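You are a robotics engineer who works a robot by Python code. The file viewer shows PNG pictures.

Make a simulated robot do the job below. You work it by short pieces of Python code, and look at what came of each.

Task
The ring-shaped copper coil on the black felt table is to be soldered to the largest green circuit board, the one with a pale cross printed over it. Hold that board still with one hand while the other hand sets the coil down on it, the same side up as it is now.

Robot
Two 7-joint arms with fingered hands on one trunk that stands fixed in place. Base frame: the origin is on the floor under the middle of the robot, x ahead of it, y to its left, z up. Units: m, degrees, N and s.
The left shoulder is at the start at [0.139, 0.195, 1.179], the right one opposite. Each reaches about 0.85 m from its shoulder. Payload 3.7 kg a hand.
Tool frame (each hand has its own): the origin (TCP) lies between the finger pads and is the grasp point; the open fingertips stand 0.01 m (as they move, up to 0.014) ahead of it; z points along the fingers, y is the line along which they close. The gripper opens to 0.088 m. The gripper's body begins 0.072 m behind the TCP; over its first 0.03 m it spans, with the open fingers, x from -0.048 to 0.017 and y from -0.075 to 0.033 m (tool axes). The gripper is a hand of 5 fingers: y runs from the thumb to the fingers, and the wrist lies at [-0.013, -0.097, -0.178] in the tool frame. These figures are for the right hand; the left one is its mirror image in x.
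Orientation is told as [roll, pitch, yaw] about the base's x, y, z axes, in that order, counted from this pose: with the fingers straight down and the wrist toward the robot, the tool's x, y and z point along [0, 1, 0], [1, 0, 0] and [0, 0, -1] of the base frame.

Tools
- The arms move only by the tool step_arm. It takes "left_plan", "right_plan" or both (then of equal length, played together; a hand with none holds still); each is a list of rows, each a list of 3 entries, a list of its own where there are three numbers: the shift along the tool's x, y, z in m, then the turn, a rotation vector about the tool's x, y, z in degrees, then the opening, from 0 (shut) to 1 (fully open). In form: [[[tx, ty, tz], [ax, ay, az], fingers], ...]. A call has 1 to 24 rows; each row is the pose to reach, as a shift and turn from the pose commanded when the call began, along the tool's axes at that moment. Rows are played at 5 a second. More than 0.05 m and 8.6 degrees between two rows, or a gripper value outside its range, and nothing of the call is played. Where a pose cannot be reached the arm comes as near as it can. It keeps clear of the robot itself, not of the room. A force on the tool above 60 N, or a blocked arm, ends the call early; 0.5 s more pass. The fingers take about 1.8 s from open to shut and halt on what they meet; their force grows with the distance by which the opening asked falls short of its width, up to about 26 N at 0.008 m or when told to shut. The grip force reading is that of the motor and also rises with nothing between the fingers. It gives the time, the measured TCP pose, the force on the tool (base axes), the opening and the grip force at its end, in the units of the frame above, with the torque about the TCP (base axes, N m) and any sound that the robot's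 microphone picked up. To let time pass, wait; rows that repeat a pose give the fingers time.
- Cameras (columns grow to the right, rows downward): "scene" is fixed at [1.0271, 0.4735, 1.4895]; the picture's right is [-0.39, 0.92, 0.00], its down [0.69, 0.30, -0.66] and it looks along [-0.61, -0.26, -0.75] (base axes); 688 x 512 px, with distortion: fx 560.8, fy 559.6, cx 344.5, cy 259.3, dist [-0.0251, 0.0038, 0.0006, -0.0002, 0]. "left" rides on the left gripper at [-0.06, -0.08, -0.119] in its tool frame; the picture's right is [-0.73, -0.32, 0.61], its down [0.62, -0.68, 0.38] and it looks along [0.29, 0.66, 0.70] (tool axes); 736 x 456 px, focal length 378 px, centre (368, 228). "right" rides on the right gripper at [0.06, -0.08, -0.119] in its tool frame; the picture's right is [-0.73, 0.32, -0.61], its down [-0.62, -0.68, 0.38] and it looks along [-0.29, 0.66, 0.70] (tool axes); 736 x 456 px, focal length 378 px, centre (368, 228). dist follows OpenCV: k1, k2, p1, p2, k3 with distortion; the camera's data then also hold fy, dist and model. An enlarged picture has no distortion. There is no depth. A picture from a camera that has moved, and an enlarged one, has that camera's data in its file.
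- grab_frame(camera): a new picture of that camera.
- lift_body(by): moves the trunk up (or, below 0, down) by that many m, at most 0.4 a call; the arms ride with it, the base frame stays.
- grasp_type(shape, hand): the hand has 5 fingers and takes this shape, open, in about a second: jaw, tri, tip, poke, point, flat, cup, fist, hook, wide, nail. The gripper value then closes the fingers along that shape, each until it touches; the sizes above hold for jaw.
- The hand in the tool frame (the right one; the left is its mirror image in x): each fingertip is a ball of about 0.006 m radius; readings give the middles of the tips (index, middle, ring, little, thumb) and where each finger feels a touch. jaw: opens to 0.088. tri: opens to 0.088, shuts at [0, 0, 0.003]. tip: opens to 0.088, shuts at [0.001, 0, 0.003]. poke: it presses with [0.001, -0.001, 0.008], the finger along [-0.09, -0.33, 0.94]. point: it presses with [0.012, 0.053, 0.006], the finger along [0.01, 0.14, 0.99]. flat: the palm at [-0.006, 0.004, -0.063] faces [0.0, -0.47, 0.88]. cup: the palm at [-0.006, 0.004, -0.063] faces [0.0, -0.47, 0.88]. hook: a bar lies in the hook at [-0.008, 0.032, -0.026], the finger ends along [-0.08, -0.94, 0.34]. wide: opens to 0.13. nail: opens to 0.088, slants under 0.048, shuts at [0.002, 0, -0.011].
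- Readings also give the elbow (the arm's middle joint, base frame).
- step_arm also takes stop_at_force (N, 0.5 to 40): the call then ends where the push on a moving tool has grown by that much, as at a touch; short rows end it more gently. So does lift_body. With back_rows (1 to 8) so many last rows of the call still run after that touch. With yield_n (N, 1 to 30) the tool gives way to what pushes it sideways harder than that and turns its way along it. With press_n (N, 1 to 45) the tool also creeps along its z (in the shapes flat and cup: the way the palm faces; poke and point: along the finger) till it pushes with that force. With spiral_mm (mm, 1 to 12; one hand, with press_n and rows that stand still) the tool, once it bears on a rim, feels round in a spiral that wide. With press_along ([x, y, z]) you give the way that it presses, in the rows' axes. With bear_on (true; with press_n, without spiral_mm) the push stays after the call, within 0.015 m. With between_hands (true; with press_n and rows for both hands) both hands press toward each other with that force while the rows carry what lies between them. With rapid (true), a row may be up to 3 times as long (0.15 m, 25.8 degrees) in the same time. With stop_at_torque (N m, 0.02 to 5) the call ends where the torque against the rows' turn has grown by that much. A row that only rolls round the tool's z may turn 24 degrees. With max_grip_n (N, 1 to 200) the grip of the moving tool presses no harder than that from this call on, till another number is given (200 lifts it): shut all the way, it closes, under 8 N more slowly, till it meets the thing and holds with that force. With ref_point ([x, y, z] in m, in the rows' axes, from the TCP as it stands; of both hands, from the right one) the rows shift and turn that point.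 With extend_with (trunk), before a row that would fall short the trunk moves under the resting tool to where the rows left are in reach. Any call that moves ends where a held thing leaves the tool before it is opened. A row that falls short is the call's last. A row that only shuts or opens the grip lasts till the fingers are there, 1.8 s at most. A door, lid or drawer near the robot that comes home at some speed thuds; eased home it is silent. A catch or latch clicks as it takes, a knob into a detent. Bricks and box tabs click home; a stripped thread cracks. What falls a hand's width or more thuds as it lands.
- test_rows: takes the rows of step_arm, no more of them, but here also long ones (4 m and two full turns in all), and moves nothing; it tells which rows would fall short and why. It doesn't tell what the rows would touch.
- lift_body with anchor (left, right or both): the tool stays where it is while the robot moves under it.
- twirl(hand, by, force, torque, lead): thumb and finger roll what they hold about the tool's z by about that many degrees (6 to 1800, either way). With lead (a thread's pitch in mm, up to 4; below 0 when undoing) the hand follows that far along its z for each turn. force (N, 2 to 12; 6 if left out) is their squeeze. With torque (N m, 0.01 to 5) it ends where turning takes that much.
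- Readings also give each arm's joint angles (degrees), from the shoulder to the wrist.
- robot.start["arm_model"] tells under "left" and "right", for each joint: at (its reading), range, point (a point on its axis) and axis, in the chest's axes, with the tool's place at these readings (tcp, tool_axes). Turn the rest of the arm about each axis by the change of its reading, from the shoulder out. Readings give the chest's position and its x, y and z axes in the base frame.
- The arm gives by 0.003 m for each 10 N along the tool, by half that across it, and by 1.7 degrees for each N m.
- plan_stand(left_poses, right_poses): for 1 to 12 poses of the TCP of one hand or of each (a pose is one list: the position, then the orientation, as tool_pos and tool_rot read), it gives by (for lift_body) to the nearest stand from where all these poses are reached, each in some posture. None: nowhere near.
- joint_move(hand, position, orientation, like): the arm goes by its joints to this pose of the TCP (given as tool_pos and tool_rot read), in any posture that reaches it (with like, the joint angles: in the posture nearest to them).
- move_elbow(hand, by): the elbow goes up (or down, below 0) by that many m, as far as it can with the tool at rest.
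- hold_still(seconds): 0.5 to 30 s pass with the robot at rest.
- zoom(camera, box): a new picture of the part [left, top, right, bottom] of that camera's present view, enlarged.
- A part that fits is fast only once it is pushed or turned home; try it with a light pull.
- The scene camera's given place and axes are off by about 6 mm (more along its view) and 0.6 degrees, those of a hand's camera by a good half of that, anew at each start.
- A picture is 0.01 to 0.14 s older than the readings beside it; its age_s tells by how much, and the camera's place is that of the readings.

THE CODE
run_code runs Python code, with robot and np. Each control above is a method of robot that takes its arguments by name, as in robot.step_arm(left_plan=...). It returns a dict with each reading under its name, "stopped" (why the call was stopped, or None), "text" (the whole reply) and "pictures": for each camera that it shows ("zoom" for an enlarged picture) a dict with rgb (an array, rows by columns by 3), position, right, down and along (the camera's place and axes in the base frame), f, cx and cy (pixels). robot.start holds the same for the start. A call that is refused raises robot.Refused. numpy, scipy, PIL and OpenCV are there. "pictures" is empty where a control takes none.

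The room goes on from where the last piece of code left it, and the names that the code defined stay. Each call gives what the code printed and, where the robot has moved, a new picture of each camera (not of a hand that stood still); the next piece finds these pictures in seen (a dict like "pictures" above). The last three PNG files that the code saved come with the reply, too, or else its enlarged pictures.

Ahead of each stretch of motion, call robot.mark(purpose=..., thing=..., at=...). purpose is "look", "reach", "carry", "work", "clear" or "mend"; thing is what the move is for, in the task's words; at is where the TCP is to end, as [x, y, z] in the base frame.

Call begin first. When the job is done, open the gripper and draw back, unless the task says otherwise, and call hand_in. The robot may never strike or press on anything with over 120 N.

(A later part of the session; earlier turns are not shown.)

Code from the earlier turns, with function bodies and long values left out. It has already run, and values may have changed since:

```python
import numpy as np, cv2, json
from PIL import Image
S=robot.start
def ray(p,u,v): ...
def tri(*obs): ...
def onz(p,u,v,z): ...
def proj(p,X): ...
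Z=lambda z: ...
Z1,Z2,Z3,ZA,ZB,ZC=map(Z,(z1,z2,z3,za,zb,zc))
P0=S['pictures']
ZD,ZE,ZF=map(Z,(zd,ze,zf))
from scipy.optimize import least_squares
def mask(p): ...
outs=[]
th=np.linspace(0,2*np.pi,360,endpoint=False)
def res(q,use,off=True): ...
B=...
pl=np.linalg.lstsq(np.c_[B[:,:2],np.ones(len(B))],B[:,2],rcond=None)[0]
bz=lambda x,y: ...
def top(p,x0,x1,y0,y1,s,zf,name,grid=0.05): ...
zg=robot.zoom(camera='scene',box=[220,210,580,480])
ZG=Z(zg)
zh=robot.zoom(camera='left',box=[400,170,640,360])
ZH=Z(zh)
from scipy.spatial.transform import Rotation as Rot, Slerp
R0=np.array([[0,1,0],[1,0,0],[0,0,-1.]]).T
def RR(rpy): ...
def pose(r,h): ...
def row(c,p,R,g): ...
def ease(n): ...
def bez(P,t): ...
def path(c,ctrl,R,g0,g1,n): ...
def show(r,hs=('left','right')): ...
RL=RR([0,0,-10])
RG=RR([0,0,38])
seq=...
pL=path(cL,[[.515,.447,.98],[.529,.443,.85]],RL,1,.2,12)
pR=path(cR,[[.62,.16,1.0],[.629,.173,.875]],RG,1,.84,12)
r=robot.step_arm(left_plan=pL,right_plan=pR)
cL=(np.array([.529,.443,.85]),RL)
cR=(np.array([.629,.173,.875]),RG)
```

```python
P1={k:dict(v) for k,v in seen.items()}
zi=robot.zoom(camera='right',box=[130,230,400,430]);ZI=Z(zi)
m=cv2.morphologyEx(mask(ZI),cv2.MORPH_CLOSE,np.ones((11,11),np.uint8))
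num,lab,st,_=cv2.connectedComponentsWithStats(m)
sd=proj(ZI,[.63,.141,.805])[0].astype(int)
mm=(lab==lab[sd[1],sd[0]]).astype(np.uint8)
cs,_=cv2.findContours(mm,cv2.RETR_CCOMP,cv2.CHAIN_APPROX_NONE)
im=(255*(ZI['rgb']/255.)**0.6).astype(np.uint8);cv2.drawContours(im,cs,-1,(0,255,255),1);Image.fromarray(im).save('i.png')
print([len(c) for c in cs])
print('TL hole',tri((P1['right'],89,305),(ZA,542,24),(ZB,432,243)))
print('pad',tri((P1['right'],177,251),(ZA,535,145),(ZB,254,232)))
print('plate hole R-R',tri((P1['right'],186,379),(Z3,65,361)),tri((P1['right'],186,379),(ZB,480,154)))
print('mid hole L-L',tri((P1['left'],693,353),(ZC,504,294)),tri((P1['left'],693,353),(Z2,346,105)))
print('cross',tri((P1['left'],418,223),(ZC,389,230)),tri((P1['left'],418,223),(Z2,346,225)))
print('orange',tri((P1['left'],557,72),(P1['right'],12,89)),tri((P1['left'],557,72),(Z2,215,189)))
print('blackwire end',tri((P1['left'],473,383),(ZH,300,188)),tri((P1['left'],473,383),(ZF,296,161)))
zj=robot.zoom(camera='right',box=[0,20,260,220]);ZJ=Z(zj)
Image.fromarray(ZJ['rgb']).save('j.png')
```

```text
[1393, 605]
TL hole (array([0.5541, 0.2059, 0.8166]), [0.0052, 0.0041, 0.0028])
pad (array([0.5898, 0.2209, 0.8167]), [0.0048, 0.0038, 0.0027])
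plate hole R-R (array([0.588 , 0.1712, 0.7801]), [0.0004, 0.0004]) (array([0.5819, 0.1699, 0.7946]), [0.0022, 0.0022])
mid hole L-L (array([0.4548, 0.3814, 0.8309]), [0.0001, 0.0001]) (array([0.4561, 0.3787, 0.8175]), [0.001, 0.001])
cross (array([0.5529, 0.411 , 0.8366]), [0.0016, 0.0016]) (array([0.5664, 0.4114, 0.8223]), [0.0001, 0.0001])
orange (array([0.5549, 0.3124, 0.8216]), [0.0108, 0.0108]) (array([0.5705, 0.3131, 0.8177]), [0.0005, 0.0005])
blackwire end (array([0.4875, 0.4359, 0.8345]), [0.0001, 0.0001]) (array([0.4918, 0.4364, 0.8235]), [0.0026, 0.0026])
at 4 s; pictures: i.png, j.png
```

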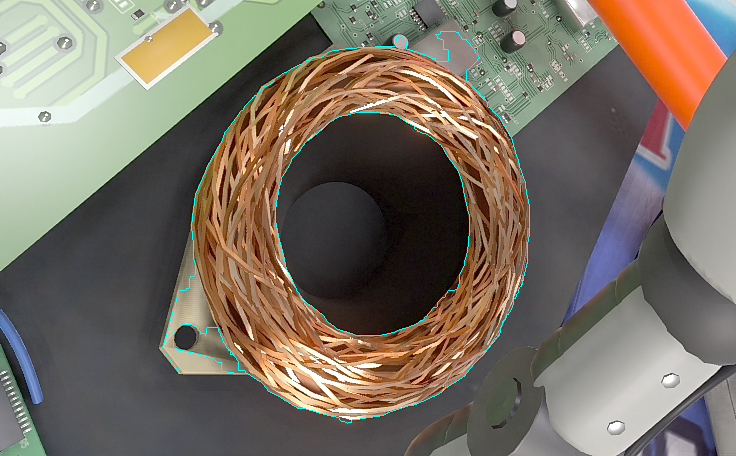

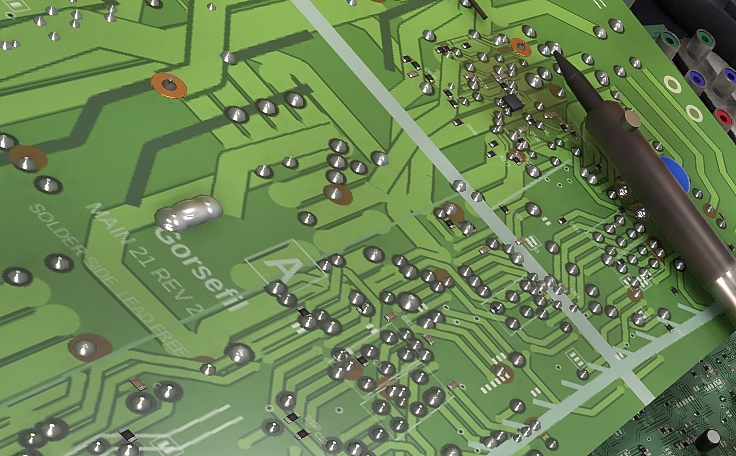

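```python
R1=P1['right'];L1=P1['left']
def cam_of(p):
    if np.linalg.norm(p['position']-P0['scene']['position'])<1e-6: return 0
    return 1 if p['right'][2]>0 else 2
OBS={'TLh':[(ZA,542,24),(ZB,432,243),(R1,89,305)],'TLc':[(ZA,482,8),(ZB,502,186),(R1,103,348)],
'pad':[(ZA,535,145),(ZB,254,232),(ZI,167,45)],'plate':[(Z3,65,361),(ZB,480,154),(ZI,185,337)],
'o1':[(ZE,350,181),(ZC,485,146),(L1,557,72),(ZJ,169,86)],'o3':[(ZE,343,357),(ZC,399,124),(ZJ,521,46),(L1,419,75)],
'o2':[(ZE,416,261),(ZC,421,162),(L1,457,117)],'midh':[(ZF,197,73),(ZH,470,165),(L1,693,353)],
'cross':[(ZF,190,272),(ZH,267,45),(L1,418,223)],'BRh':[(ZF,524,432),(ZH,11,189),(L1,224,374)],
'TRh':[(ZF,391,55),(ZH,353,376)],'BLh':[(ZE,133,473),(ZD,103,152)],'screw':[(ZE,30,360),(ZD,211,282),(R1,368,186)],
'cap':[(ZA,415,463),(Z3,122,86),(ZI,400,42)],'cap2':[(Z3,251,30),(ZI,514,38)],'foot':[(ZA,317,316),(Z3,171,258),(ZI,335,232)],
'blob':[(ZE,290,157),(ZC,520,122),(L1,609,23),(ZJ,188,212)],'tip':[(ZE,321,333),(ZJ,555,53),(ZC,404,104),(L1,421,43)],
'bw':[(L1,473,383),(ZH,300,188),(ZF,296,161)]}
def corr(p,q):
    k=cam_of(p);e=q[6*k:6*k+6];A=np.c_[p['right'],p['down'],p['along']]
    A2=A@Rot.from_rotvec(e[3:]).as_matrix();o=dict(p)
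    o['position']=p['position']+A@e[:3];o['right'],o['down'],o['along']=A2.T;return o
names=list(OBS);X0=np.concatenate([tri(*OBS[n])[0] for n in names])
sig=np.array([.004,.004,.006,.007,.007,.007]+[.0025]*3+[.004]*3+[.0025]*3+[.004]*3)
def ba(x):
    q=x[:18];out=list(q/sig)
    for i,n in enumerate(names):
        for p,u,v in OBS[n]:
            out+=list((proj(corr(p,q),x[18+3*i:21+3*i])[0]-[u,v])/p['f']/(0.0012 if cam_of(p)==0 else 0.003))
    return np.array(out)
sol=least_squares(ba,np.r_[np.zeros(18),X0],loss='soft_l1',x_scale=.003);Q=sol.x[:18]
print(Q.reshape(3,6).round(4),np.std(sol.fun))
XP={n:sol.x[18+3*i:21+3*i] for i,n in enumerate(names)}
for n in names: print(n,XP[n].round(4),tri(*[(corr(p,Q),u,v) for p,u,v in OBS[n]])[1])
# torus
raw=[]
for (p,cs_,hi),n in list(zip(outs,'A3B'))+[((ZI,cs,None),'I')]:
    for c in cs_:
        if len(c)<400: continue
        c=c[::6,0,:].astype(float)
        if n=='3': c=c[(c[:,0]>3)&~((c[:,1]>300)&(c[:,0]<150))]
        if n=='B': c=c[(c[:,1]>3)&(c[:,1]<178)&~((c[:,0]>410)&(c[:,1]>90))]
        if n=='I': c=c[~((c[:,0]<260)&(c[:,1]>230))&~((c[:,0]>410)&(c[:,1]<100))]
        raw.append((n,p,c))
pts=[(n,corr(p,Q),np.array([ray(corr(p,Q),u,v)[1] for u,v in c])) for n,p,c in raw]
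for use in ('A3BI','3I','AI','BI'):
    t=least_squares(res,[.63,.175,.8,.035,.008,.008,0],args=(use,False),loss='soft_l1',f_scale=.001,bounds=([.55,.1,.76,.02,.004,.004,-.01],[.7,.22,.85,.05,.015,.015,.01]))
    print(use,t.x.round(4),np.std(t.fun).round(5))
```

```text
[[ 0.0003 -0.0019  0.0026  0.0066  0.0081  0.0001]
 [-0.0013  0.0032 -0.0035  0.0009 -0.0031 -0.0004]
 [-0.0015  0.0013  0.0006 -0.0002  0.0017  0.0007]] 0.44407860314757247
TLh [0.5485 0.2075 0.8203] [0.0001, 0.0002, 0.0001]
TLc [0.5494 0.1905 0.8198] [0.0001, 0.0, 0.0001]
pad [0.5838 0.2226 0.8203] [0.0001, 0.0001, 0.0001]
plate [0.5798 0.1692 0.7926] [0.0001, 0.0003, 0.0004]
o1 [0.5647 0.3184 0.8248] [0.0002, 0.0003, 0.0003, 0.0001]
o3 [0.6465 0.3478 0.8241] [0.0004, 0.0006, 0.0004, 0.0004]
o2 [0.593  0.3589 0.8261] [0.0001, 0.0001, 0.0002]
midh [0.455  0.3832 0.8303] [0.0, 0.0001, 0.0]
cross [0.5603 0.4124 0.8292] [0.0002, 0.001, 0.0008]
BRh [0.5857 0.5547 0.8356] [0.0001, 0.0004, 0.0003]
TRh [0.4128 0.4626 0.834 ] [0.0002, 0.0002]
BLh [0.7234 0.2908 0.8199] [0.0002, 0.0002]
screw [0.7015 0.2368 0.8342] [0.0005, 0.0004, 0.0007]
cap [0.6568 0.2232 0.781 ] [0.0001, 0.0003, 0.0002]
cap2 [0.6998 0.2174 0.7767] [0.0002, 0.0002]
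foot [0.6243 0.1785 0.7739] [0.0005, 0.0006, 0.001]
blob [0.5623 0.2898 0.824 ] [0.0001, 0.0002, 0.0002, 0.0002]
tip [0.6475 0.3354 0.8366] [0.0019, 0.001, 0.0006, 0.0009]
bw [0.4883 0.4382 0.8324] [0.0003, 0.0003, 0.0]
A3BI [0.6244 0.1777 0.8007 0.0335 0.0079 0.0089 0.    ] 0.00083
3I [0.6238 0.1776 0.8013 0.0333 0.0078 0.0094 0.    ] 0.00084
AI [0.6242 0.1775 0.8001 0.0335 0.0076 0.0096 0.    ] 0.00083
BI [0.6242 0.1777 0.8011 0.0334 0.008  0.0082 0.    ] 0.00088
at 4 s; pictures: none, as the robot has not moved
```

```python
robot.mark(purpose='work',thing='largest green circuit board: hold it still',at=[.53,.443,.837])
r=robot.step_arm(left_plan=[row(cL,[.529,.443,z],RL,.2) for z in (.845,.840,.836,.832,.828,.824)],stop_at_force=2);show(r,('left',))
if r['stopped']:
    r=robot.step_arm(left_plan=[[[0,0,0],[0,0,0],.2]]*5,press_n=5,bear_on=True);show(r,('left',));print(r['text'])
zk=robot.zoom(camera='scene',box=[220,210,580,480]);ZK=Z(zk)
Image.fromarray(ZK['rgb']).save('k.png')
Image.fromarray(np.clip(np.abs(ZK['rgb'].astype(int)-ZG['rgb'])*3,0,255).astype(np.uint8)).save('d.png')
```

```text
stopped stopped in row 3 (left hand): the force on the tool changed by as much as was asked; the commanded pose now lies on the row's line, as far along as the tool got t 5.0
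left {'tool_pos': [0.5297, 0.4416, 0.8447], 'tool_rot': [-0.1, 0.0, -10.1], 'ft_force': [-0.7, -0.5, 0.4], 'moment': [0.0, -0.03, 0.0], 'width': 0.0171, 'finger_force': 0.2, 'shape': 'jaw', 'fingertips': [[-0.0053, 0.0141, 0.0047], [0.0098, 0.0134, 0.0029], [0.0235, 0.0145, 0.0007], [0.0359, 0.017, -0.0099], [-0.0003, -0.0145, 0.0018]], 'touch': [None, None, None, None, [-0.0025, -0.0183, 0.0106]], 'joint angles': [-1.2, 73.6, 4.2, 105.2, 67.9, -43.3, 5.0], 'elbow': [0.1393, 0.512, 1.0838]}
stopped None t 6.2
left {'tool_pos': [0.53, 0.442, 0.8445], 'tool_rot': [-0.1, 0.0, -10.1], 'ft_force': [-0.4, -0.6, 5.1], 'mean force': [-0.45, -0.27, 4.23], 'still pressing with': 5, 'moment': [0.04, 0.1, 0.0], 'width': 0.0173, 'finger_force': 0.1, 'shape': 'jaw', 'fingertips': [[-0.0053, 0.0141, 0.0047], [0.0098, 0.0134, 0.0029], [0.0235, 0.0145, 0.0007], [0.0359, 0.017, -0.0099], [-0.0003, -0.0145, 0.0018]], 'touch': [None, None, None, None, [-0.0029, -0.0183, 0.0103]], 'joint angles': [-1.0, 73.6, 4.0, 105.1, 68.0, -43.3, 4.9], 'elbow': [0.1393, 0.512, 1.0838]}
time: 6.2
left_tool_pos: [0.53, 0.442, 0.8445]
left_tool_rot: [-0.1, 0.0, -10.1]
left_ft_force: [-0.4, -0.6, 5.1]
left_mean force: [-0.45, -0.27, 4.23]
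left_still pressing with: 5
left_moment: [0.04, 0.1, 0.0]
left_width: 0.0173
left_finger_force: 0.1
left_shape: jaw
left_fingertips: [[-0.0053, 0.0141, 0.0047], [0.0098, 0.0134, 0.0029], [0.0235, 0.0145, 0.0007], [0.0359, 0.017, -0.0099], [-0.0003, -0.0145, 0.0018]]
left_touch: [-, -, -, -, [-0.0029, -0.0183, 0.0103]]
left_joint angles: [-1.0, 73.6, 4.0, 105.1, 68.0, -43.3, 4.9]
left_elbow: [0.1393, 0.512, 1.0838]
right_tool_pos: [0.6287, 0.1735, 0.8751]
right_tool_rot: [-0.1, -0.2, 37.8]
right_ft_force: [0.1, 0.2, 0.1]
right_mean force: [0.23, -0.12, 0.03]
right_moment: [-0.02, 0.0, 0.03]
right_width: 0.1097
right_finger_force: 0.0
right_shape: wide
right_fingertips: [[0.0049, 0.0597, -0.0036], [-0.0091, 0.0597, -0.0029], [-0.0233, 0.0611, -0.0056], [-0.0355, 0.056, -0.0237], [0.0002, -0.0604, -0.0044]]
right_joint angles: [100.4, 2.3, -103.6, 78.7, -125.0, 49.3, -125.1]
right_elbow: [0.4678, -0.1788, 1.1338]
left joints allow a turn about the tool's z of: [170.0, -100.0]
trunk travel left (down, up): [-0.201, 0.214]
chest position: [0.1183, -0.0007, 1.1863]
chest axes: [[0.955, 0.0001, -0.2967], [0.0, 1.0, 0.0002], [0.2967, -0.0002, 0.955]]
at 6 s; pictures: scene, left, k.png, d.png
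```

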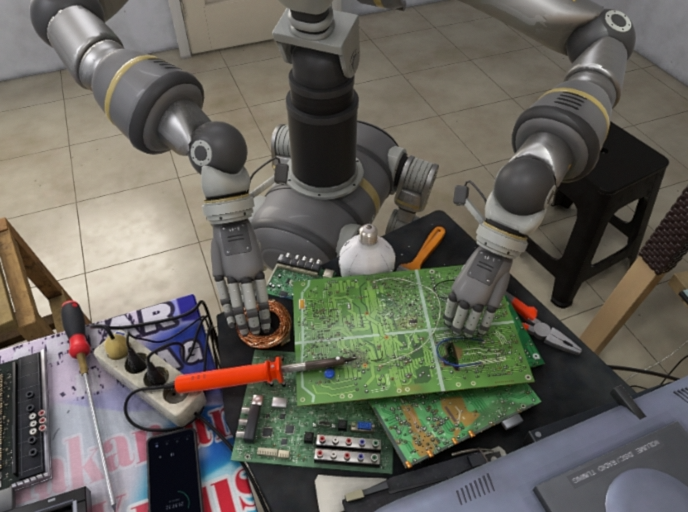

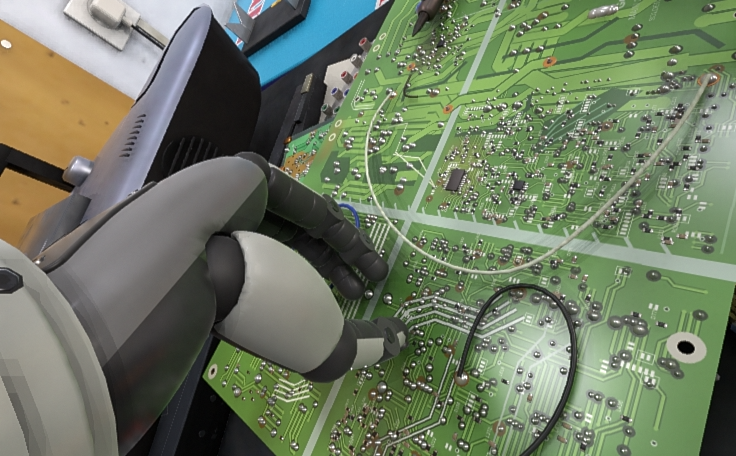

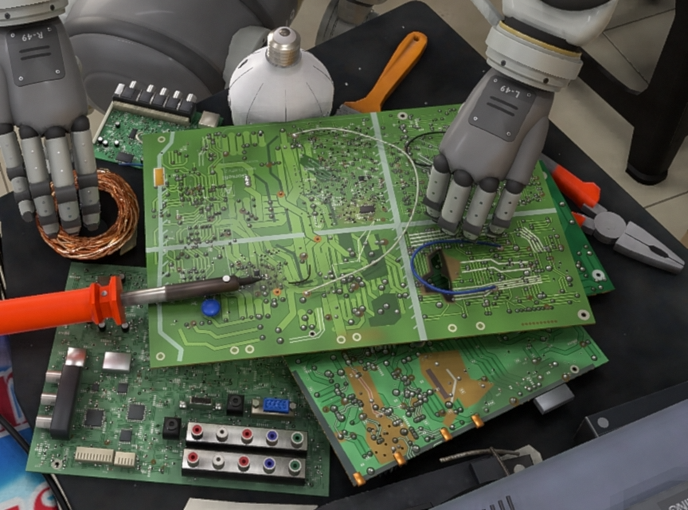

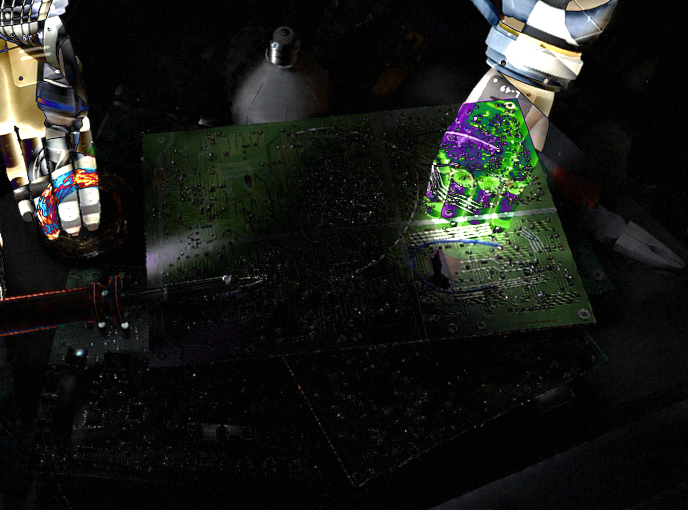

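```python
ZIc=corr(ZI,Q)
print([onz(ZIc,u,v,.7926).round(4) for u,v in ((160,347),(180,374),(247,374),(190,245))])
G=np.array([.623,.1793,.8015])
robot.mark(purpose='reach',thing='copper coil',at=G.tolist())
r=robot.step_arm(right_plan=path(cR,[[.623,.1793,.855],[.623,.1793,.84],G],RG,.84,.77,10),stop_at_force=4);show(r)
if not r['stopped']: cR=(G.copy(),RG)
zl=robot.zoom(camera='scene',box=[205,260,335,375]);ZL=Z(zl)
```

```text
[array([0.5748, 0.1692, 0.7926]), array([0.5768, 0.1627, 0.7926]), array([0.5888, 0.1572, 0.7926]), array([0.5854, 0.1865, 0.7926])]
stopped None t 9.9
left {'tool_pos': [0.5315, 0.4414, 0.8441], 'tool_rot': [-0.1, 0.0, -10.1], 'ft_force': [-1.1, -1.1, 6.0], 'still pressing with': 5, 'moment': [-0.01, 0.12, 0.01], 'width': 0.0158, 'finger_force': 0.1, 'shape': 'jaw', 'fingertips': [[-0.0053, 0.0141, 0.0047], [0.0098, 0.0134, 0.0029], [0.0235, 0.0145, 0.0007], [0.0359, 0.017, -0.0099], [0.0002, -0.0152, 0.0027]], 'touch': [None, None, None, None, [-0.0025, -0.0182, 0.0098]], 'joint angles': [-1.0, 73.7, 4.1, 105.1, 68.1, -43.3, 4.9], 'elbow': [0.1393, 0.512, 1.0838]}
right {'tool_pos': [0.6228, 0.1793, 0.8028], 'tool_rot': [-0.1, -0.2, 37.8], 'ft_force': [0.7, -0.1, -0.5], 'moment': [0.01, -0.02, -0.01], 'width': 0.0988, 'finger_force': 0.1, 'shape': 'wide', 'fingertips': [[0.0048, 0.0561, -0.0009], [-0.0088, 0.0571, 0.0001], [-0.0233, 0.0565, -0.0032], [-0.0361, 0.0525, -0.0205], [0.0007, -0.0577, -0.002]], 'joint angles': [92.9, -0.8, -107.1, 71.9, -131.8, 44.1, -122.8], 'elbow': [0.4599, -0.1629, 1.0904]}
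at 10 s; pictures: scene, right, 028_zoom.png
```

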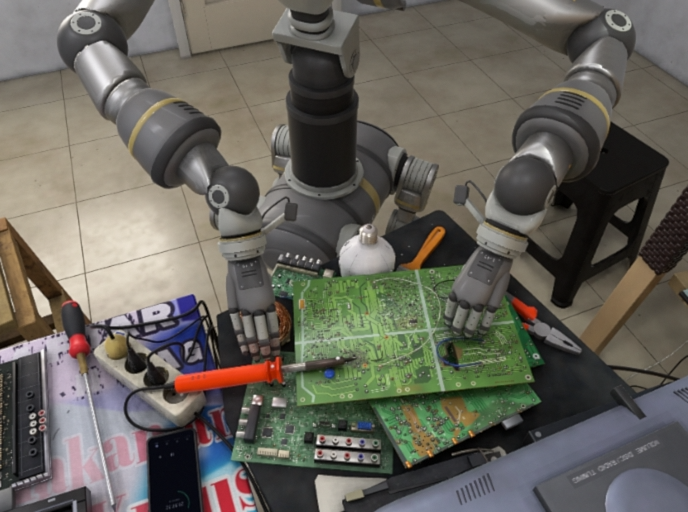

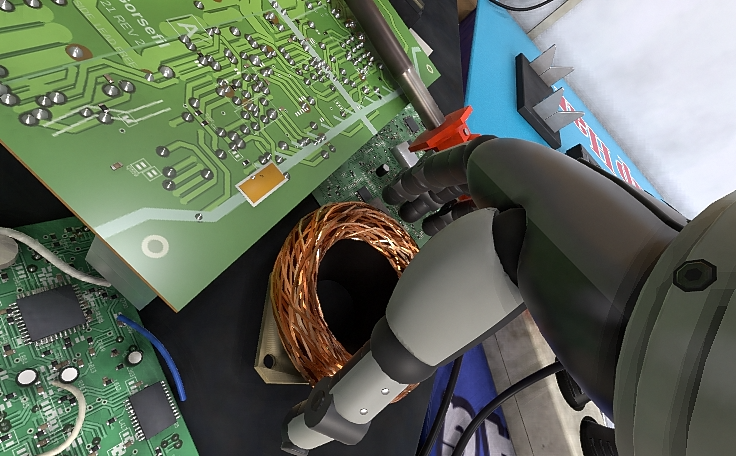

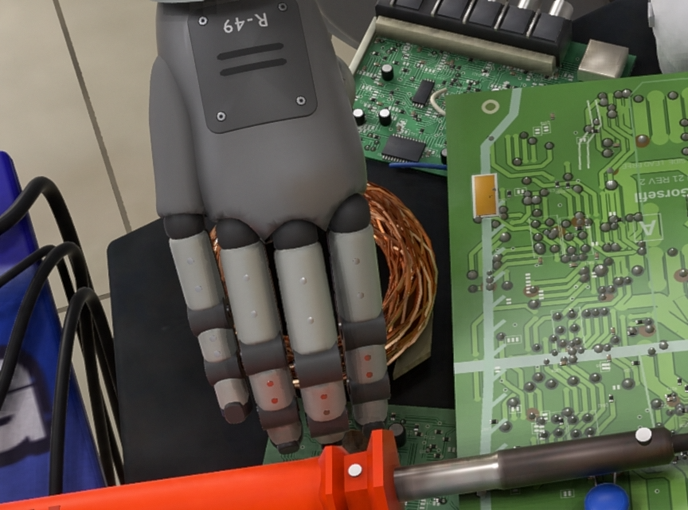

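```python
R2=dict(seen['right']);R2c=corr(R2,Q)
print('plate',tri((R2c,269,361),(ZIc,185,337),(corr(Z3,Q),65,361)),'TLh',tri((R2c,154,246),(corr(R1,Q),89,305),(corr(ZA,Q),542,24)))
im=cv2.resize(R2['rgb'],None,fx=2,fy=2,interpolation=cv2.INTER_CUBIC)
for rad,dz,col in ((.0413,0,(0,255,255)),(.0255,0,(0,255,255)),(.0335,.0085,(255,255,0))):
    for u,v in proj(R2c,np.c_[.6242+rad*np.cos(th),.1777+rad*np.sin(th),0*th+.801+dz])[::3]: cv2.circle(im,(int(2*u),int(2*v)),1,col,-1)
p,Rm=pose(r,'right')
for u,v in proj(R2c,p+np.array(r['right_fingertips'])@Rm.T): cv2.circle(im,(int(2*u),int(2*v)),4,(255,0,255),-1)
Image.fromarray(im[250:912,400:1100]).save('o.png')
```

```text
plate (array([0.5792, 0.1686, 0.7944]), [0.0008, 0.0005, 0.0005]) TLh (array([0.5482, 0.2071, 0.8199]), [0.0006, 0.0005, 0.0003])
at 10 s; pictures: o.png
```

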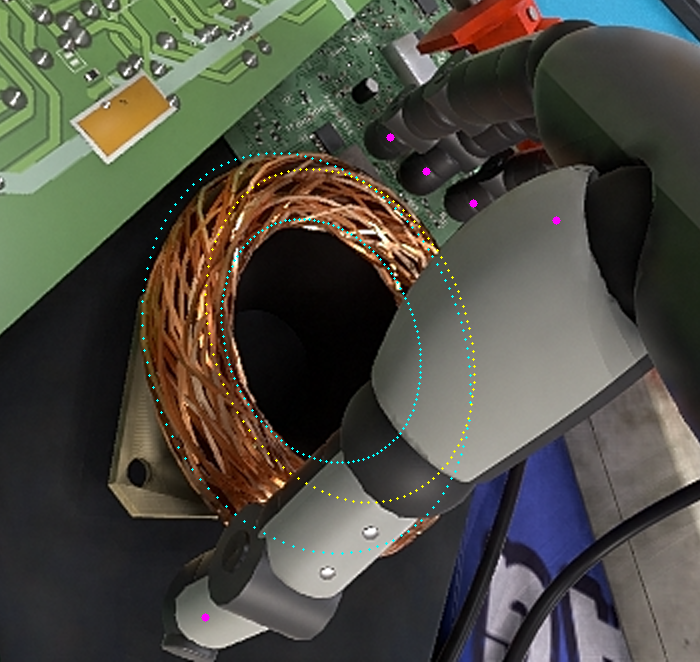

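```python
G2=G-[0,0,.0015]
r=robot.step_arm(right_plan=[row(cR,G2,RG,g) for g in (.70,.64,.58,.52,.5,.5)],max_grip_n=15);show(r)
cR=(G2.copy(),RG)
```

```text
stopped None t 12.9
left {'tool_pos': [0.5317, 0.441, 0.844], 'tool_rot': [-0.1, -0.1, -10.1], 'ft_force': [-0.1, -0.9, 5.4], 'mean force': [-0.04, -0.27, 4.67], 'still pressing with': 5, 'moment': [0.03, 0.12, 0.05], 'width': 0.0166, 'finger_force': 0.1, 'shape': 'jaw', 'fingertips': [[-0.0053, 0.0141, 0.0047], [0.0098, 0.0134, 0.0029], [0.0235, 0.0145, 0.0007], [0.0359, 0.017, -0.0099], [0.0002, -0.0152, 0.0027]], 'touch': [None, None, None, None, [-0.004, -0.0181, 0.01]], 'joint angles': [-0.7, 73.5, 3.8, 105.0, 67.9, -43.3, 4.9], 'elbow': [0.1368, 0.515, 1.0864]}
right {'tool_pos': [0.6233, 0.1815, 0.802], 'tool_rot': [-0.1, 0.0, 37.7], 'ft_force': [-1.4, -0.9, 1.7], 'mean force': [-1.35, -0.71, 1.36], 'moment': [-0.09, 0.1, -0.01], 'width': 0.0765, 'finger_force': 15.2, 'shape': 'wide', 'fingertips': [[0.0053, 0.0418, 0.0038], [-0.0107, 0.0402, 0.0035], [-0.0225, 0.0406, -0.0001], [-0.0356, 0.04, -0.0116], [0.0006, -0.0424, 0.0028]], 'touch': [[0.0041, 0.0368, -0.0017], [-0.0091, 0.0364, 0.0023], [-0.0225, 0.0357, -0.0005], None, [0.0002, -0.0394, 0.0011]], 'joint angles': [92.9, -1.1, -107.1, 71.4, -131.5, 44.2, -123.0], 'elbow': [0.4577, -0.1596, 1.0896]}
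at 13 s; pictures: scene, right
```

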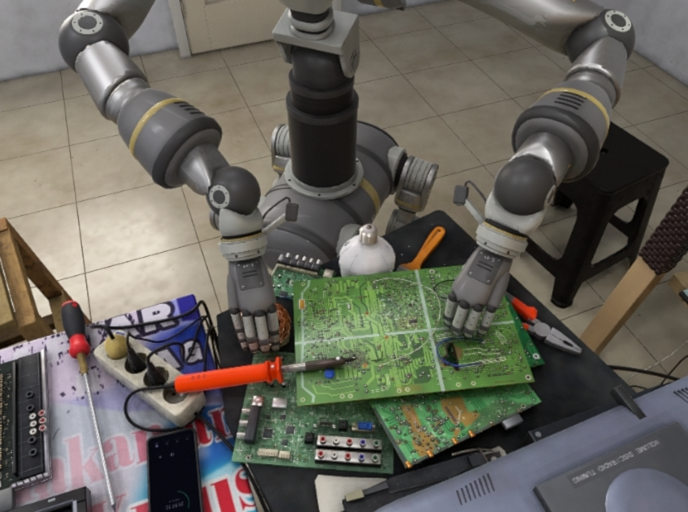

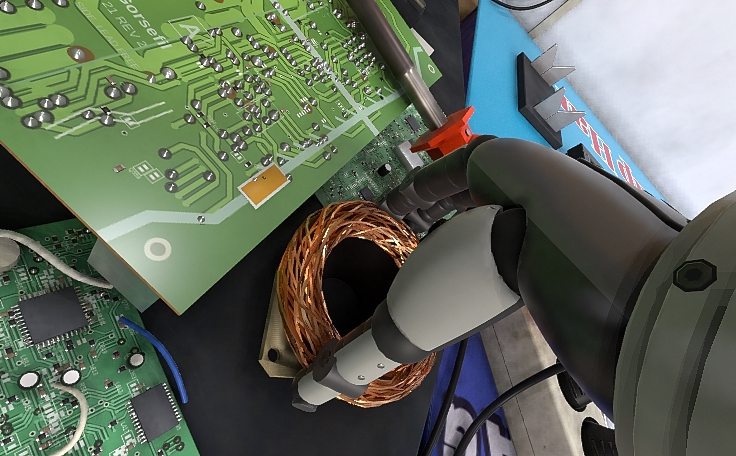

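```python
Bp=np.array([XP[n] for n in ('TLh','TLc','pad','o1','o2','o3','midh','cross','BRh','TRh','BLh')])
pl2=np.linalg.lstsq(np.c_[Bp[:,:2],np.ones(len(Bp))],Bp[:,2],rcond=None)[0];print(pl2)
nrm=np.array([-pl2[0],-pl2[1],1]);nrm/=np.linalg.norm(nrm)
RP=Rot.from_rotvec(np.cross([0,0,1],nrm)).as_matrix()@RG
T=np.array([.566,.316,.888])
up=[[.6238,.1776,.806],[.6245,.176,.817],[.625,.175,.833],[.625,.175,.852],[.625,.176,.871]]
rows=[row(cR,p,RG,.5) for p in up]
sl=Slerp([0,1],Rot.from_matrix([RG,RP]))
for t in (.1,.22,.36,.5,.64,.77,.88,.96,1):
    rows.append(row(cR,bez([up[-1],[.624,.18,.925],[.570,.31,.915],T],t),sl(t).as_matrix(),.5))
tr=robot.test_rows(right_plan=rows);print(tr['text'])
if 'every row is in reach' in tr['text']:
    robot.mark(purpose='carry',thing='copper coil onto the largest green circuit board',at=[.566,.316,.862])
    r=robot.step_arm(right_plan=rows);show(r)
    if not r['stopped']: cR=(T.copy(),RP)
    zm=robot.zoom(camera='scene',box=[270,200,470,380]);ZM=Z(zm)
```

```text
[-0.02151208  0.0448465   0.82272907]
every row is in reach
right fingertips at the last pose, as now bent (base frame): [[0.596, 0.346, 0.885], [0.605, 0.334, 0.885], [0.613, 0.324, 0.888], [0.621, 0.313, 0.899], [0.533, 0.291, 0.885]]
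stopped None t 16.1
left {'tool_pos': [0.5319, 0.4412, 0.8436], 'tool_rot': [-0.1, -0.1, -10.1], 'ft_force': [-1.3, 0.7, 5.5], 'still pressing with': 5, 'moment': [0.01, 0.15, -0.03], 'width': 0.0179, 'finger_force': 0.0, 'shape': 'jaw', 'fingertips': [[-0.0053, 0.0141, 0.0047], [0.0098, 0.0134, 0.0029], [0.0235, 0.0145, 0.0007], [0.0359, 0.017, -0.0099], [0.0004, -0.0158, 0.0019]], 'touch': [None, None, None, None, [-0.0028, -0.0182, 0.0103]], 'joint angles': [-0.8, 73.6, 3.9, 105.0, 68.0, -43.2, 4.9], 'elbow': [0.1388, 0.5129, 1.0846]}
right {'tool_pos': [0.5668, 0.3172, 0.8881], 'tool_rot': [2.7, -0.6, 37.8], 'ft_force': [-0.3, -0.1, -2.1], 'moment': [0.01, 0.03, -0.02], 'width': 0.0743, 'finger_force': 15.2, 'shape': 'wide', 'fingertips': [[0.0061, 0.0404, 0.0039], [-0.0086, 0.0399, 0.0025], [-0.0221, 0.0386, -0.0009], [-0.0356, 0.04, -0.0116], [0.0006, -0.0424, 0.0028]], 'touch': [[0.0041, 0.0354, -0.0015], [-0.008, 0.0356, 0.0022], [-0.0213, 0.0351, -0.0004], None, [-0.0008, -0.0394, 0.0007]], 'joint angles': [92.0, -18.9, -93.4, 62.5, -131.9, 58.0, -125.1], 'elbow': [0.4325, -0.0581, 1.097]}
at 16 s; pictures: scene, right, 034_zoom.png
```

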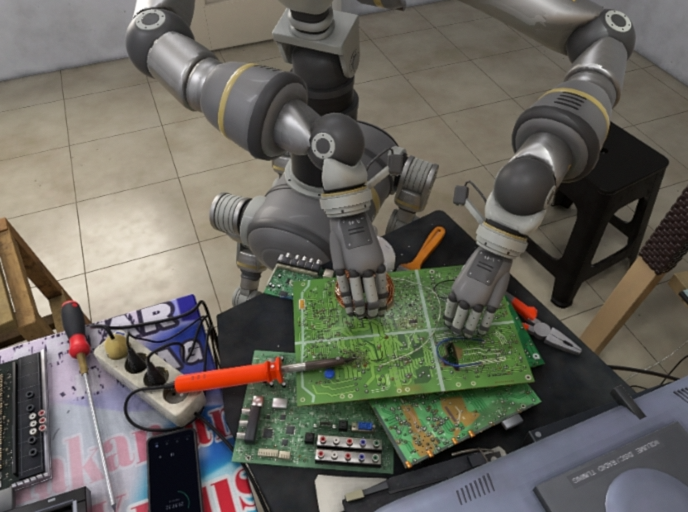

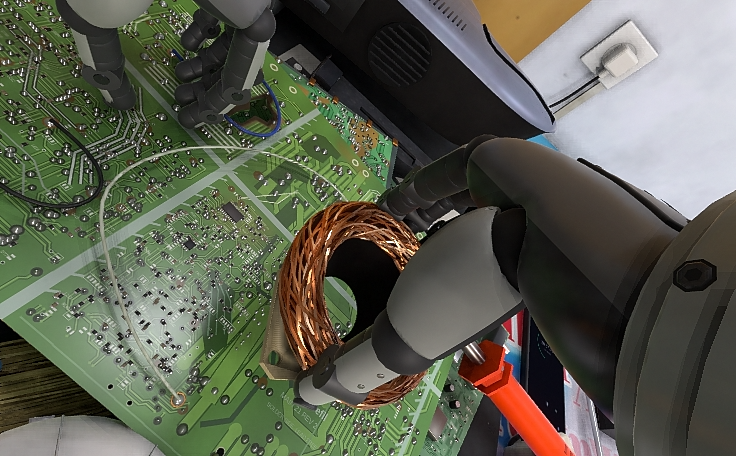

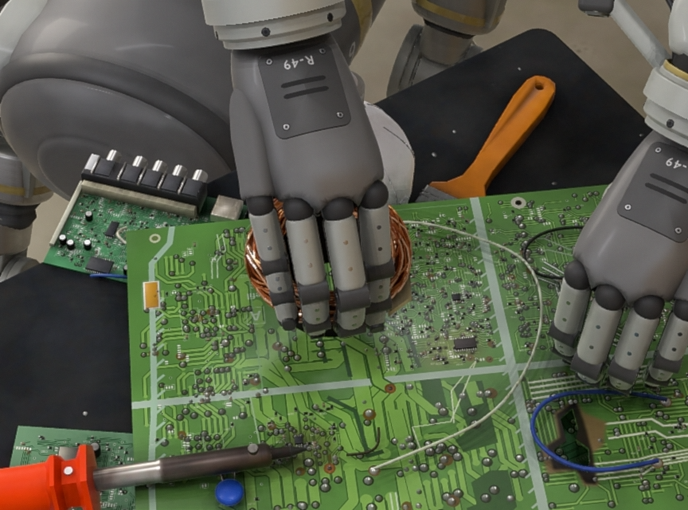

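```python
rows=[row(cR,[.566,.316,z],RP,.5) for z in (.883,.878,.873,.869,.866,.863,.860,.857,.854,.851)]
print(robot.test_rows(right_plan=rows)['text'])
r=robot.step_arm(right_plan=rows,stop_at_force=2.5);show(r)
gl=robot.grab_frame(camera='left')
Image.fromarray(gl['pictures']['left']['rgb']).save('l.png')
zn=robot.zoom(camera='scene',box=[270,200,470,380]);Image.fromarray(Z(zn)['rgb']).save('n.png')
```

```text
every row is in reach
right fingertips at the last pose, as now bent (base frame): [[0.596, 0.346, 0.848], [0.604, 0.335, 0.848], [0.612, 0.323, 0.851], [0.621, 0.313, 0.862], [0.533, 0.291, 0.848]]
stopped stopped in row 10 (right hand): the force on the tool changed by as much as was asked; the commanded pose now lies on the row's line, as far along as the tool got t 18.8
left {'tool_pos': [0.5319, 0.4411, 0.8436], 'tool_rot': [-0.1, -0.1, -10.1], 'ft_force': [-0.2, -0.2, 4.8], 'still pressing with': 5, 'moment': [0.0, 0.1, 0.03], 'width': 0.0179, 'finger_force': 0.0, 'shape': 'jaw', 'fingertips': [[-0.0053, 0.0141, 0.0047], [0.0098, 0.0134, 0.0029], [0.0235, 0.0145, 0.0007], [0.0359, 0.017, -0.0099], [0.0004, -0.0146, 0.0018]], 'touch': [None, None, None, None, [-0.0029, -0.0184, 0.0102]], 'joint angles': [-0.8, 73.6, 3.8, 105.0, 68.0, -43.3, 4.9], 'elbow': [0.1397, 0.5115, 1.0839]}
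right {'tool_pos': [0.5651, 0.3179, 0.8556], 'tool_rot': [2.7, -0.5, 37.8], 'ft_force': [0.5, -0.4, -1.4], 'moment': [-0.03, 0.01, 0.0], 'width': 0.0744, 'finger_force': 14.4, 'shape': 'wide', 'fingertips': [[0.0037, 0.0386, 0.0041], [-0.0086, 0.0399, 0.0025], [-0.0236, 0.0379, 0.0002], [-0.0364, 0.0387, -0.012], [-0.001, -0.0429, 0.0038]], 'touch': [[0.0024, 0.036, -0.0017], [-0.0076, 0.0359, 0.002], [-0.0225, 0.0342, -0.0008], None, [-0.0007, -0.0394, 0.0016]], 'joint angles': [89.0, -19.8, -95.9, 59.2, -133.7, 54.6, -124.8], 'elbow': [0.425, -0.0532, 1.0829]}
at 19 s; pictures: scene, right, l.png, n.png
```

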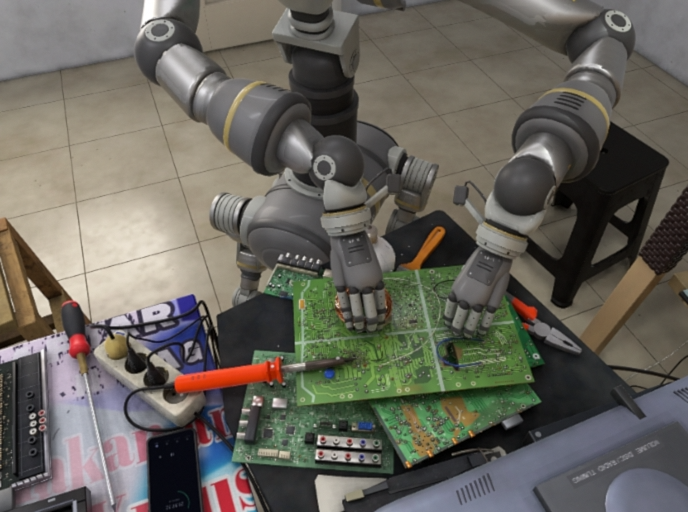

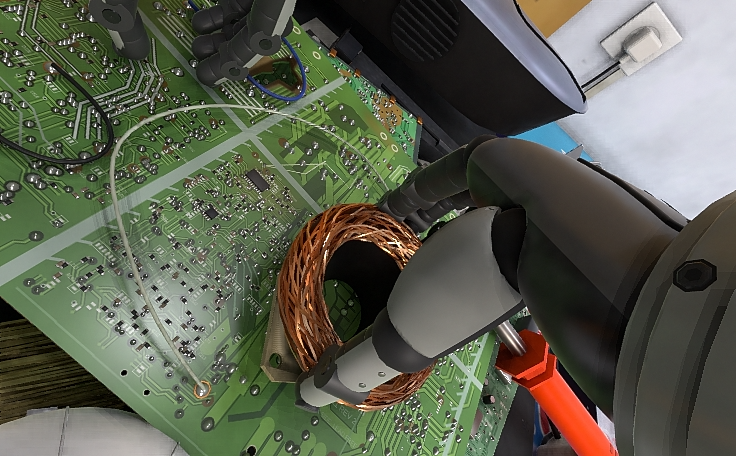

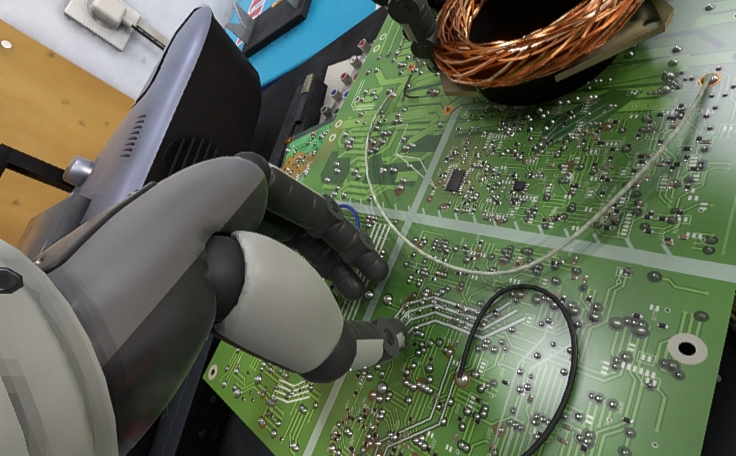

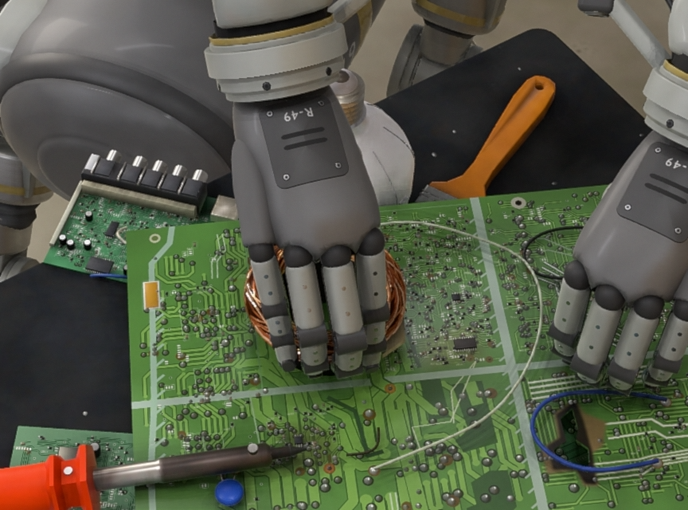

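```python
r=robot.step_arm(right_plan=[[[0,0,.0008],[0,0,0],.5]]*3);show(r,('right',))
fz=r.get('right_mean force',r['right_ft_force'])[2]
if fz>-0.8:
    robot.mark(purpose='clear',thing='copper coil',at=[.55,.20,1.0])
    r=robot.step_arm(right_plan=[[[0,0,0],[0,0,0],g] for g in (.56,.61,.66,.72,.77,.77)]);show(r)
```

```text
stopped None t 19.9
right {'tool_pos': [0.5669, 0.317, 0.8536], 'tool_rot': [2.7, -0.5, 37.8], 'ft_force': [-0.6, 0.0, -1.5], 'mean force': [-0.14, -0.24, -1.38], 'moment': [-0.02, 0.02, 0.0], 'width': 0.0735, 'finger_force': 14.8, 'shape': 'wide', 'fingertips': [[0.0045, 0.0381, 0.004], [-0.0086, 0.0388, 0.0022], [-0.0228, 0.038, 0.0004], [-0.0363, 0.0373, -0.0111], [0.0002, -0.043, 0.0038]], 'touch': [[0.0038, 0.0362, -0.0017], [-0.007, 0.0359, 0.0022], [-0.023, 0.0335, -0.0001], None, [-0.0012, -0.0392, 0.0013]], 'joint angles': [89.0, -19.8, -95.9, 59.0, -133.7, 54.5, -124.9], 'elbow': [0.425, -0.0532, 1.0829]}
at 20 s; pictures: scene
```

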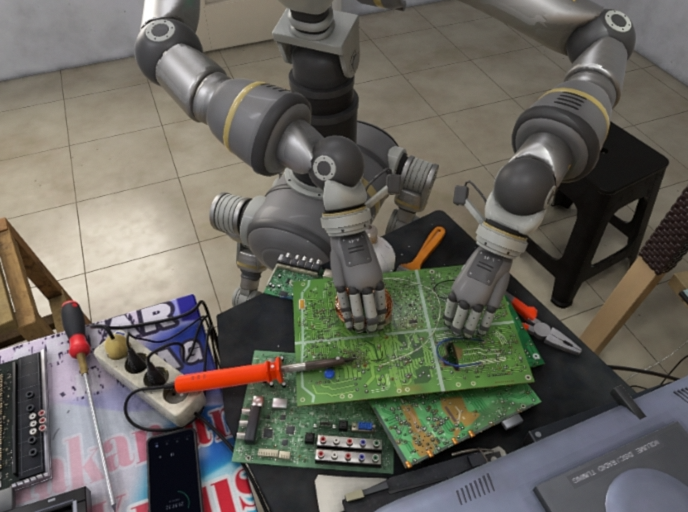

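```python
r=robot.step_arm(right_plan=[[[0,0,0],[0,0,0],.5]]*5,press_n=2);show(r)
zo=robot.zoom(camera='left',box=[420,0,700,150])
Image.fromarray((255*(Z(zo)['rgb']/255.)**0.6).astype(np.uint8)).save('p.png')
```

```text
stopped None t 21.4
left {'tool_pos': [0.5304, 0.4424, 0.8443], 'tool_rot': [-0.1, -0.1, -10.1], 'ft_force': [-0.3, 0.6, 4.9], 'mean force': [-0.35, 0.24, 4.57], 'still pressing with': 5, 'moment': [0.04, 0.09, -0.02], 'width': 0.0168, 'finger_force': 0.2, 'shape': 'jaw', 'fingertips': [[-0.0053, 0.0141, 0.0047], [0.0098, 0.0134, 0.0029], [0.0235, 0.0145, 0.0007], [0.0359, 0.017, -0.0099], [0.0001, -0.0159, 0.0027]], 'touch': [None, None, None, None, [-0.003, -0.0181, 0.0094]], 'joint angles': [-0.8, 73.6, 3.9, 105.0, 68.0, -43.2, 4.9], 'elbow': [0.1372, 0.5146, 1.0861]}
right {'tool_pos': [0.5656, 0.3171, 0.8537], 'tool_rot': [2.7, -0.5, 37.8], 'ft_force': [0.5, 0.1, -0.6], 'mean force': [0.14, 0.42, -0.14], 'moment': [-0.02, 0.06, -0.05], 'width': 0.0734, 'finger_force': 15.2, 'shape': 'wide', 'fingertips': [[0.0045, 0.0381, 0.004], [-0.0086, 0.0388, 0.0022], [-0.0228, 0.038, 0.0004], [-0.0363, 0.0373, -0.0111], [0.0002, -0.043, 0.0038]], 'touch': [[0.0043, 0.0365, -0.0017], [-0.0085, 0.0355, 0.0023], [-0.0233, 0.035, -0.0011], None, [-0.0006, -0.0389, 0.0009]], 'joint angles': [89.0, -19.8, -96.0, 59.2, -133.7, 54.6, -124.8], 'elbow': [0.425, -0.0532, 1.0829]}
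at 21 s; pictures: scene, p.png
```

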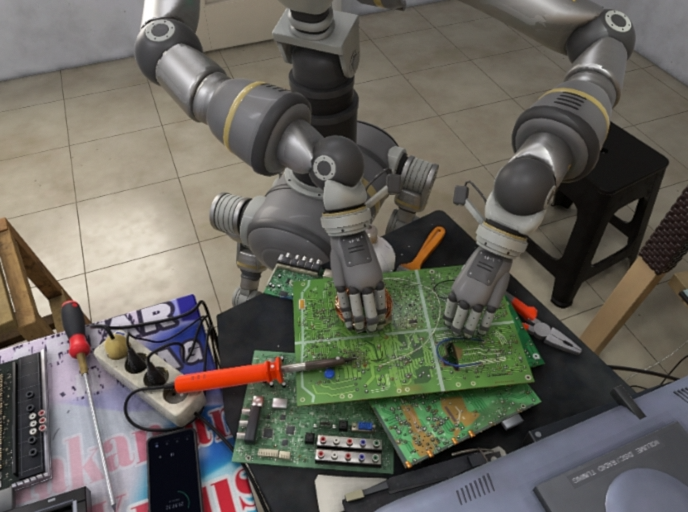

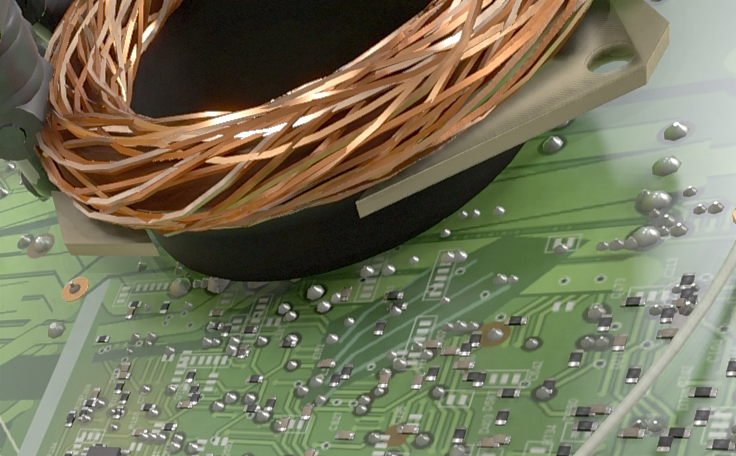

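```python
robot.mark(purpose='clear',thing='copper coil',at=[.54,.15,1.02])
r=robot.step_arm(right_plan=[[[0,0,0],[0,0,0],g] for g in (.58,.64,.71,.78,.78)]);show(r)
```

```text
stopped None t 24.0
left {'tool_pos': [0.5304, 0.4424, 0.844], 'tool_rot': [-0.1, -0.1, -10.1], 'ft_force': [0.5, 0.7, 4.0], 'mean force': [0.12, -0.09, 4.84], 'still pressing with': 5, 'moment': [0.01, 0.08, -0.01], 'width': 0.0184, 'finger_force': 0.1, 'shape': 'jaw', 'fingertips': [[-0.0053, 0.0141, 0.0047], [0.0098, 0.0134, 0.0029], [0.0235, 0.0145, 0.0007], [0.0359, 0.017, -0.0099], [0.0002, -0.0162, 0.0021]], 'touch': [None, None, None, None, [-0.0022, -0.0178, 0.0094]], 'joint angles': [-0.8, 73.6, 3.8, 105.0, 67.9, -43.2, 4.9], 'elbow': [0.1397, 0.5156, 1.084]}
right {'tool_pos': [0.5652, 0.3179, 0.8535], 'tool_rot': [2.7, -0.6, 37.8], 'ft_force': [0.3, 0.8, 0.1], 'mean force': [0.02, -0.01, -0.06], 'moment': [0.0, -0.02, 0.01], 'width': 0.1011, 'finger_force': 0.1, 'shape': 'wide', 'fingertips': [[0.0054, 0.0561, -0.0012], [-0.009, 0.0571, -0.0001], [-0.0244, 0.057, -0.0039], [-0.0361, 0.0538, -0.0196], [0.0007, -0.0572, -0.0027]], 'joint angles': [88.9, -19.8, -96.0, 58.9, -133.7, 54.3, -124.9], 'elbow': [0.425, -0.0532, 1.0829]}
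at 24 s; pictures: scene, right
```

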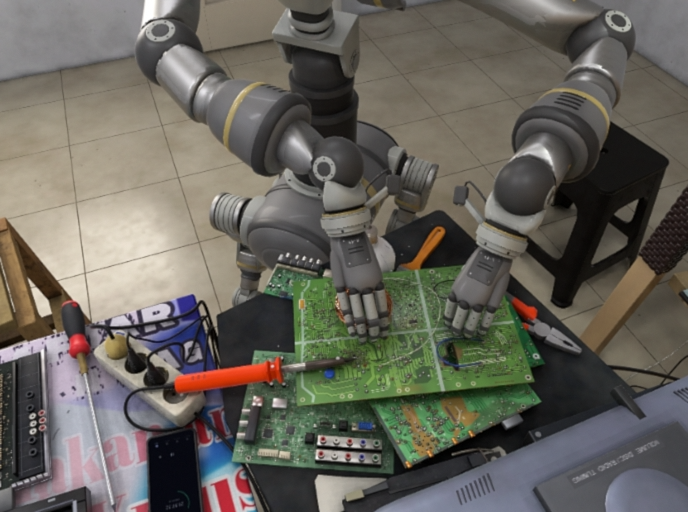

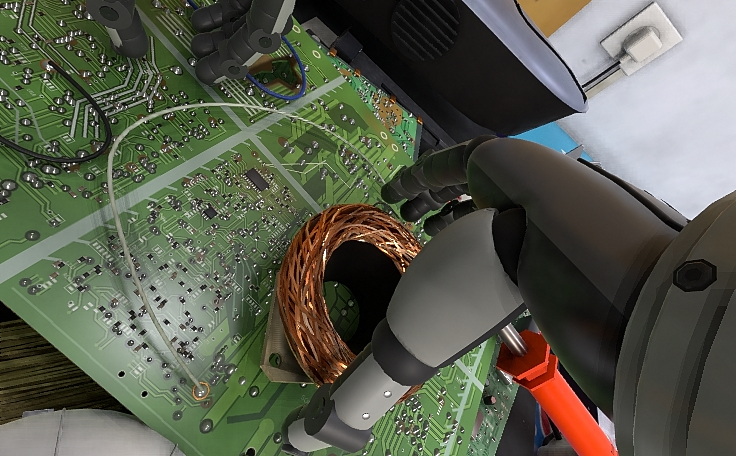

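```python
cR=(np.array([.566,.317,.8535]),RP)
rows=[row(cR,[.566,.317,.8535]+nrm*d,RP,.78) for d in (.008,.024,.045)]
sl=Slerp([0,1],Rot.from_matrix([RP,RR([0,0,20])]))
for t in (.13,.27,.41,.55,.68,.8,.9,.97,1):
    rows.append(row(cR,bez([[.567,.315,.8985],[.567,.31,.97],[.56,.21,1.01],[.555,.14,1.02]],t),sl(t).as_matrix(),.78))
tr=robot.test_rows(right_plan=rows);print(tr['text'])
if 'every row is in reach' in tr['text']:
    r=robot.step_arm(right_plan=rows);show(r)
    if not r['stopped']:
        cL=pose(r,'left')
        robot.mark(purpose='clear',thing='largest green circuit board',at=[.45,.47,1.0])
        rows=[row(cL,cL[0]+[0,0,d],RL,.2) for d in (.004,.014,.032)]
        for t in (.18,.38,.58,.76,.9,1,1):
            rows.append(row(cL,bez([cL[0]+[0,0,.032],[.525,.445,.95],[.45,.47,1.0]],t),RL,.2+.8*t))
        r=robot.step_arm(left_plan=rows);show(r)
zp=robot.zoom(camera='scene',box=[220,210,580,480]);ZP=Z(zp)
Image.fromarray(ZP['rgb']).save('q.png')
Image.fromarray(np.clip(np.abs(ZP['rgb'].astype(int)-ZG['rgb'])*3,0,255).astype(np.uint8)).save('d2.png')
zq=robot.zoom(camera='scene',box=[305,255,425,355]);Image.fromarray(Z(zq)['rgb']).save('q2.png')
```

```text
every row is in reach
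right fingertips at the last pose, as now bent (base frame): [[0.606, 0.164, 1.021], [0.611, 0.151, 1.02], [0.616, 0.137, 1.024], [0.618, 0.125, 1.04], [0.501, 0.121, 1.022]]
stopped None t 26.9
left {'tool_pos': [0.5319, 0.4424, 0.8445], 'tool_rot': [-0.1, -0.1, -10.1], 'ft_force': [0.4, 0.2, 5.7], 'still pressing with': 5, 'moment': [0.0, 0.11, 0.01], 'width': 0.0166, 'finger_force': 0.1, 'shape': 'jaw', 'fingertips': [[-0.0053, 0.0141, 0.0047], [0.0098, 0.0134, 0.0029], [0.0235, 0.0145, 0.0007], [0.0359, 0.017, -0.0099], [-0.0015, -0.0152, 0.0022]], 'touch': [None, None, None, None, [-0.0047, -0.0186, 0.0103]], 'joint angles': [-0.8, 73.7, 3.9, 104.9, 68.1, -43.2, 4.7], 'elbow': [0.1399, 0.5165, 1.086]}
right {'tool_pos': [0.5538, 0.14, 1.0194], 'tool_rot': [0.1, -0.2, 19.8], 'ft_force': [-0.5, 0.8, 0.4], 'moment': [0.01, 0.0, 0.01], 'width': 0.1015, 'finger_force': 0.0, 'shape': 'wide', 'fingertips': [[0.0054, 0.0561, -0.0012], [-0.009, 0.0571, -0.0001], [-0.0244, 0.057, -0.0039], [-0.0361, 0.0538, -0.0196], [0.0007, -0.0572, -0.0027]], 'joint angles': [105.7, 8.0, -85.6, 104.5, -126.7, 85.5, -103.2], 'elbow': [0.4737, -0.2115, 1.173]}
stopped None t 29.4
left {'tool_pos': [0.447, 0.4702, 0.9982], 'tool_rot': [-0.1, -0.1, -10.1], 'ft_force': [0.2, 0.3, -0.4], 'moment': [0.0, -0.01, -0.01], 'width': 0.071, 'finger_force': 0.1, 'shape': 'jaw', 'fingertips': [[-0.0049, 0.0406, 0.0041], [0.0087, 0.0406, 0.0031], [0.0229, 0.0418, 0.0012], [0.0363, 0.0405, -0.0122], [-0.0008, -0.041, 0.0033]], 'joint angles': [-17.5, 60.5, 54.5, 119.7, 78.7, -77.8, -4.5], 'elbow': [0.0728, 0.4997, 1.0529]}
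right {'tool_pos': [0.554, 0.1416, 1.0195], 'tool_rot': [0.0, -0.2, 19.8], 'ft_force': [0.7, -0.4, 0.5], 'moment': [-0.03, 0.02, 0.02], 'width': 0.1015, 'finger_force': 0.1, 'shape': 'wide', 'fingertips': [[0.0054, 0.0561, -0.0012], [-0.009, 0.0571, -0.0001], [-0.0244, 0.057, -0.0039], [-0.0361, 0.0538, -0.0196], [0.0007, -0.0572, -0.0027]], 'joint angles': [105.0, 7.9, -84.9, 104.5, -127.1, 86.2, -103.7], 'elbow': [0.4678, -0.2136, 1.1715]}
at 30 s; pictures: scene, right, left, q.png, d2.png, q2.png
```

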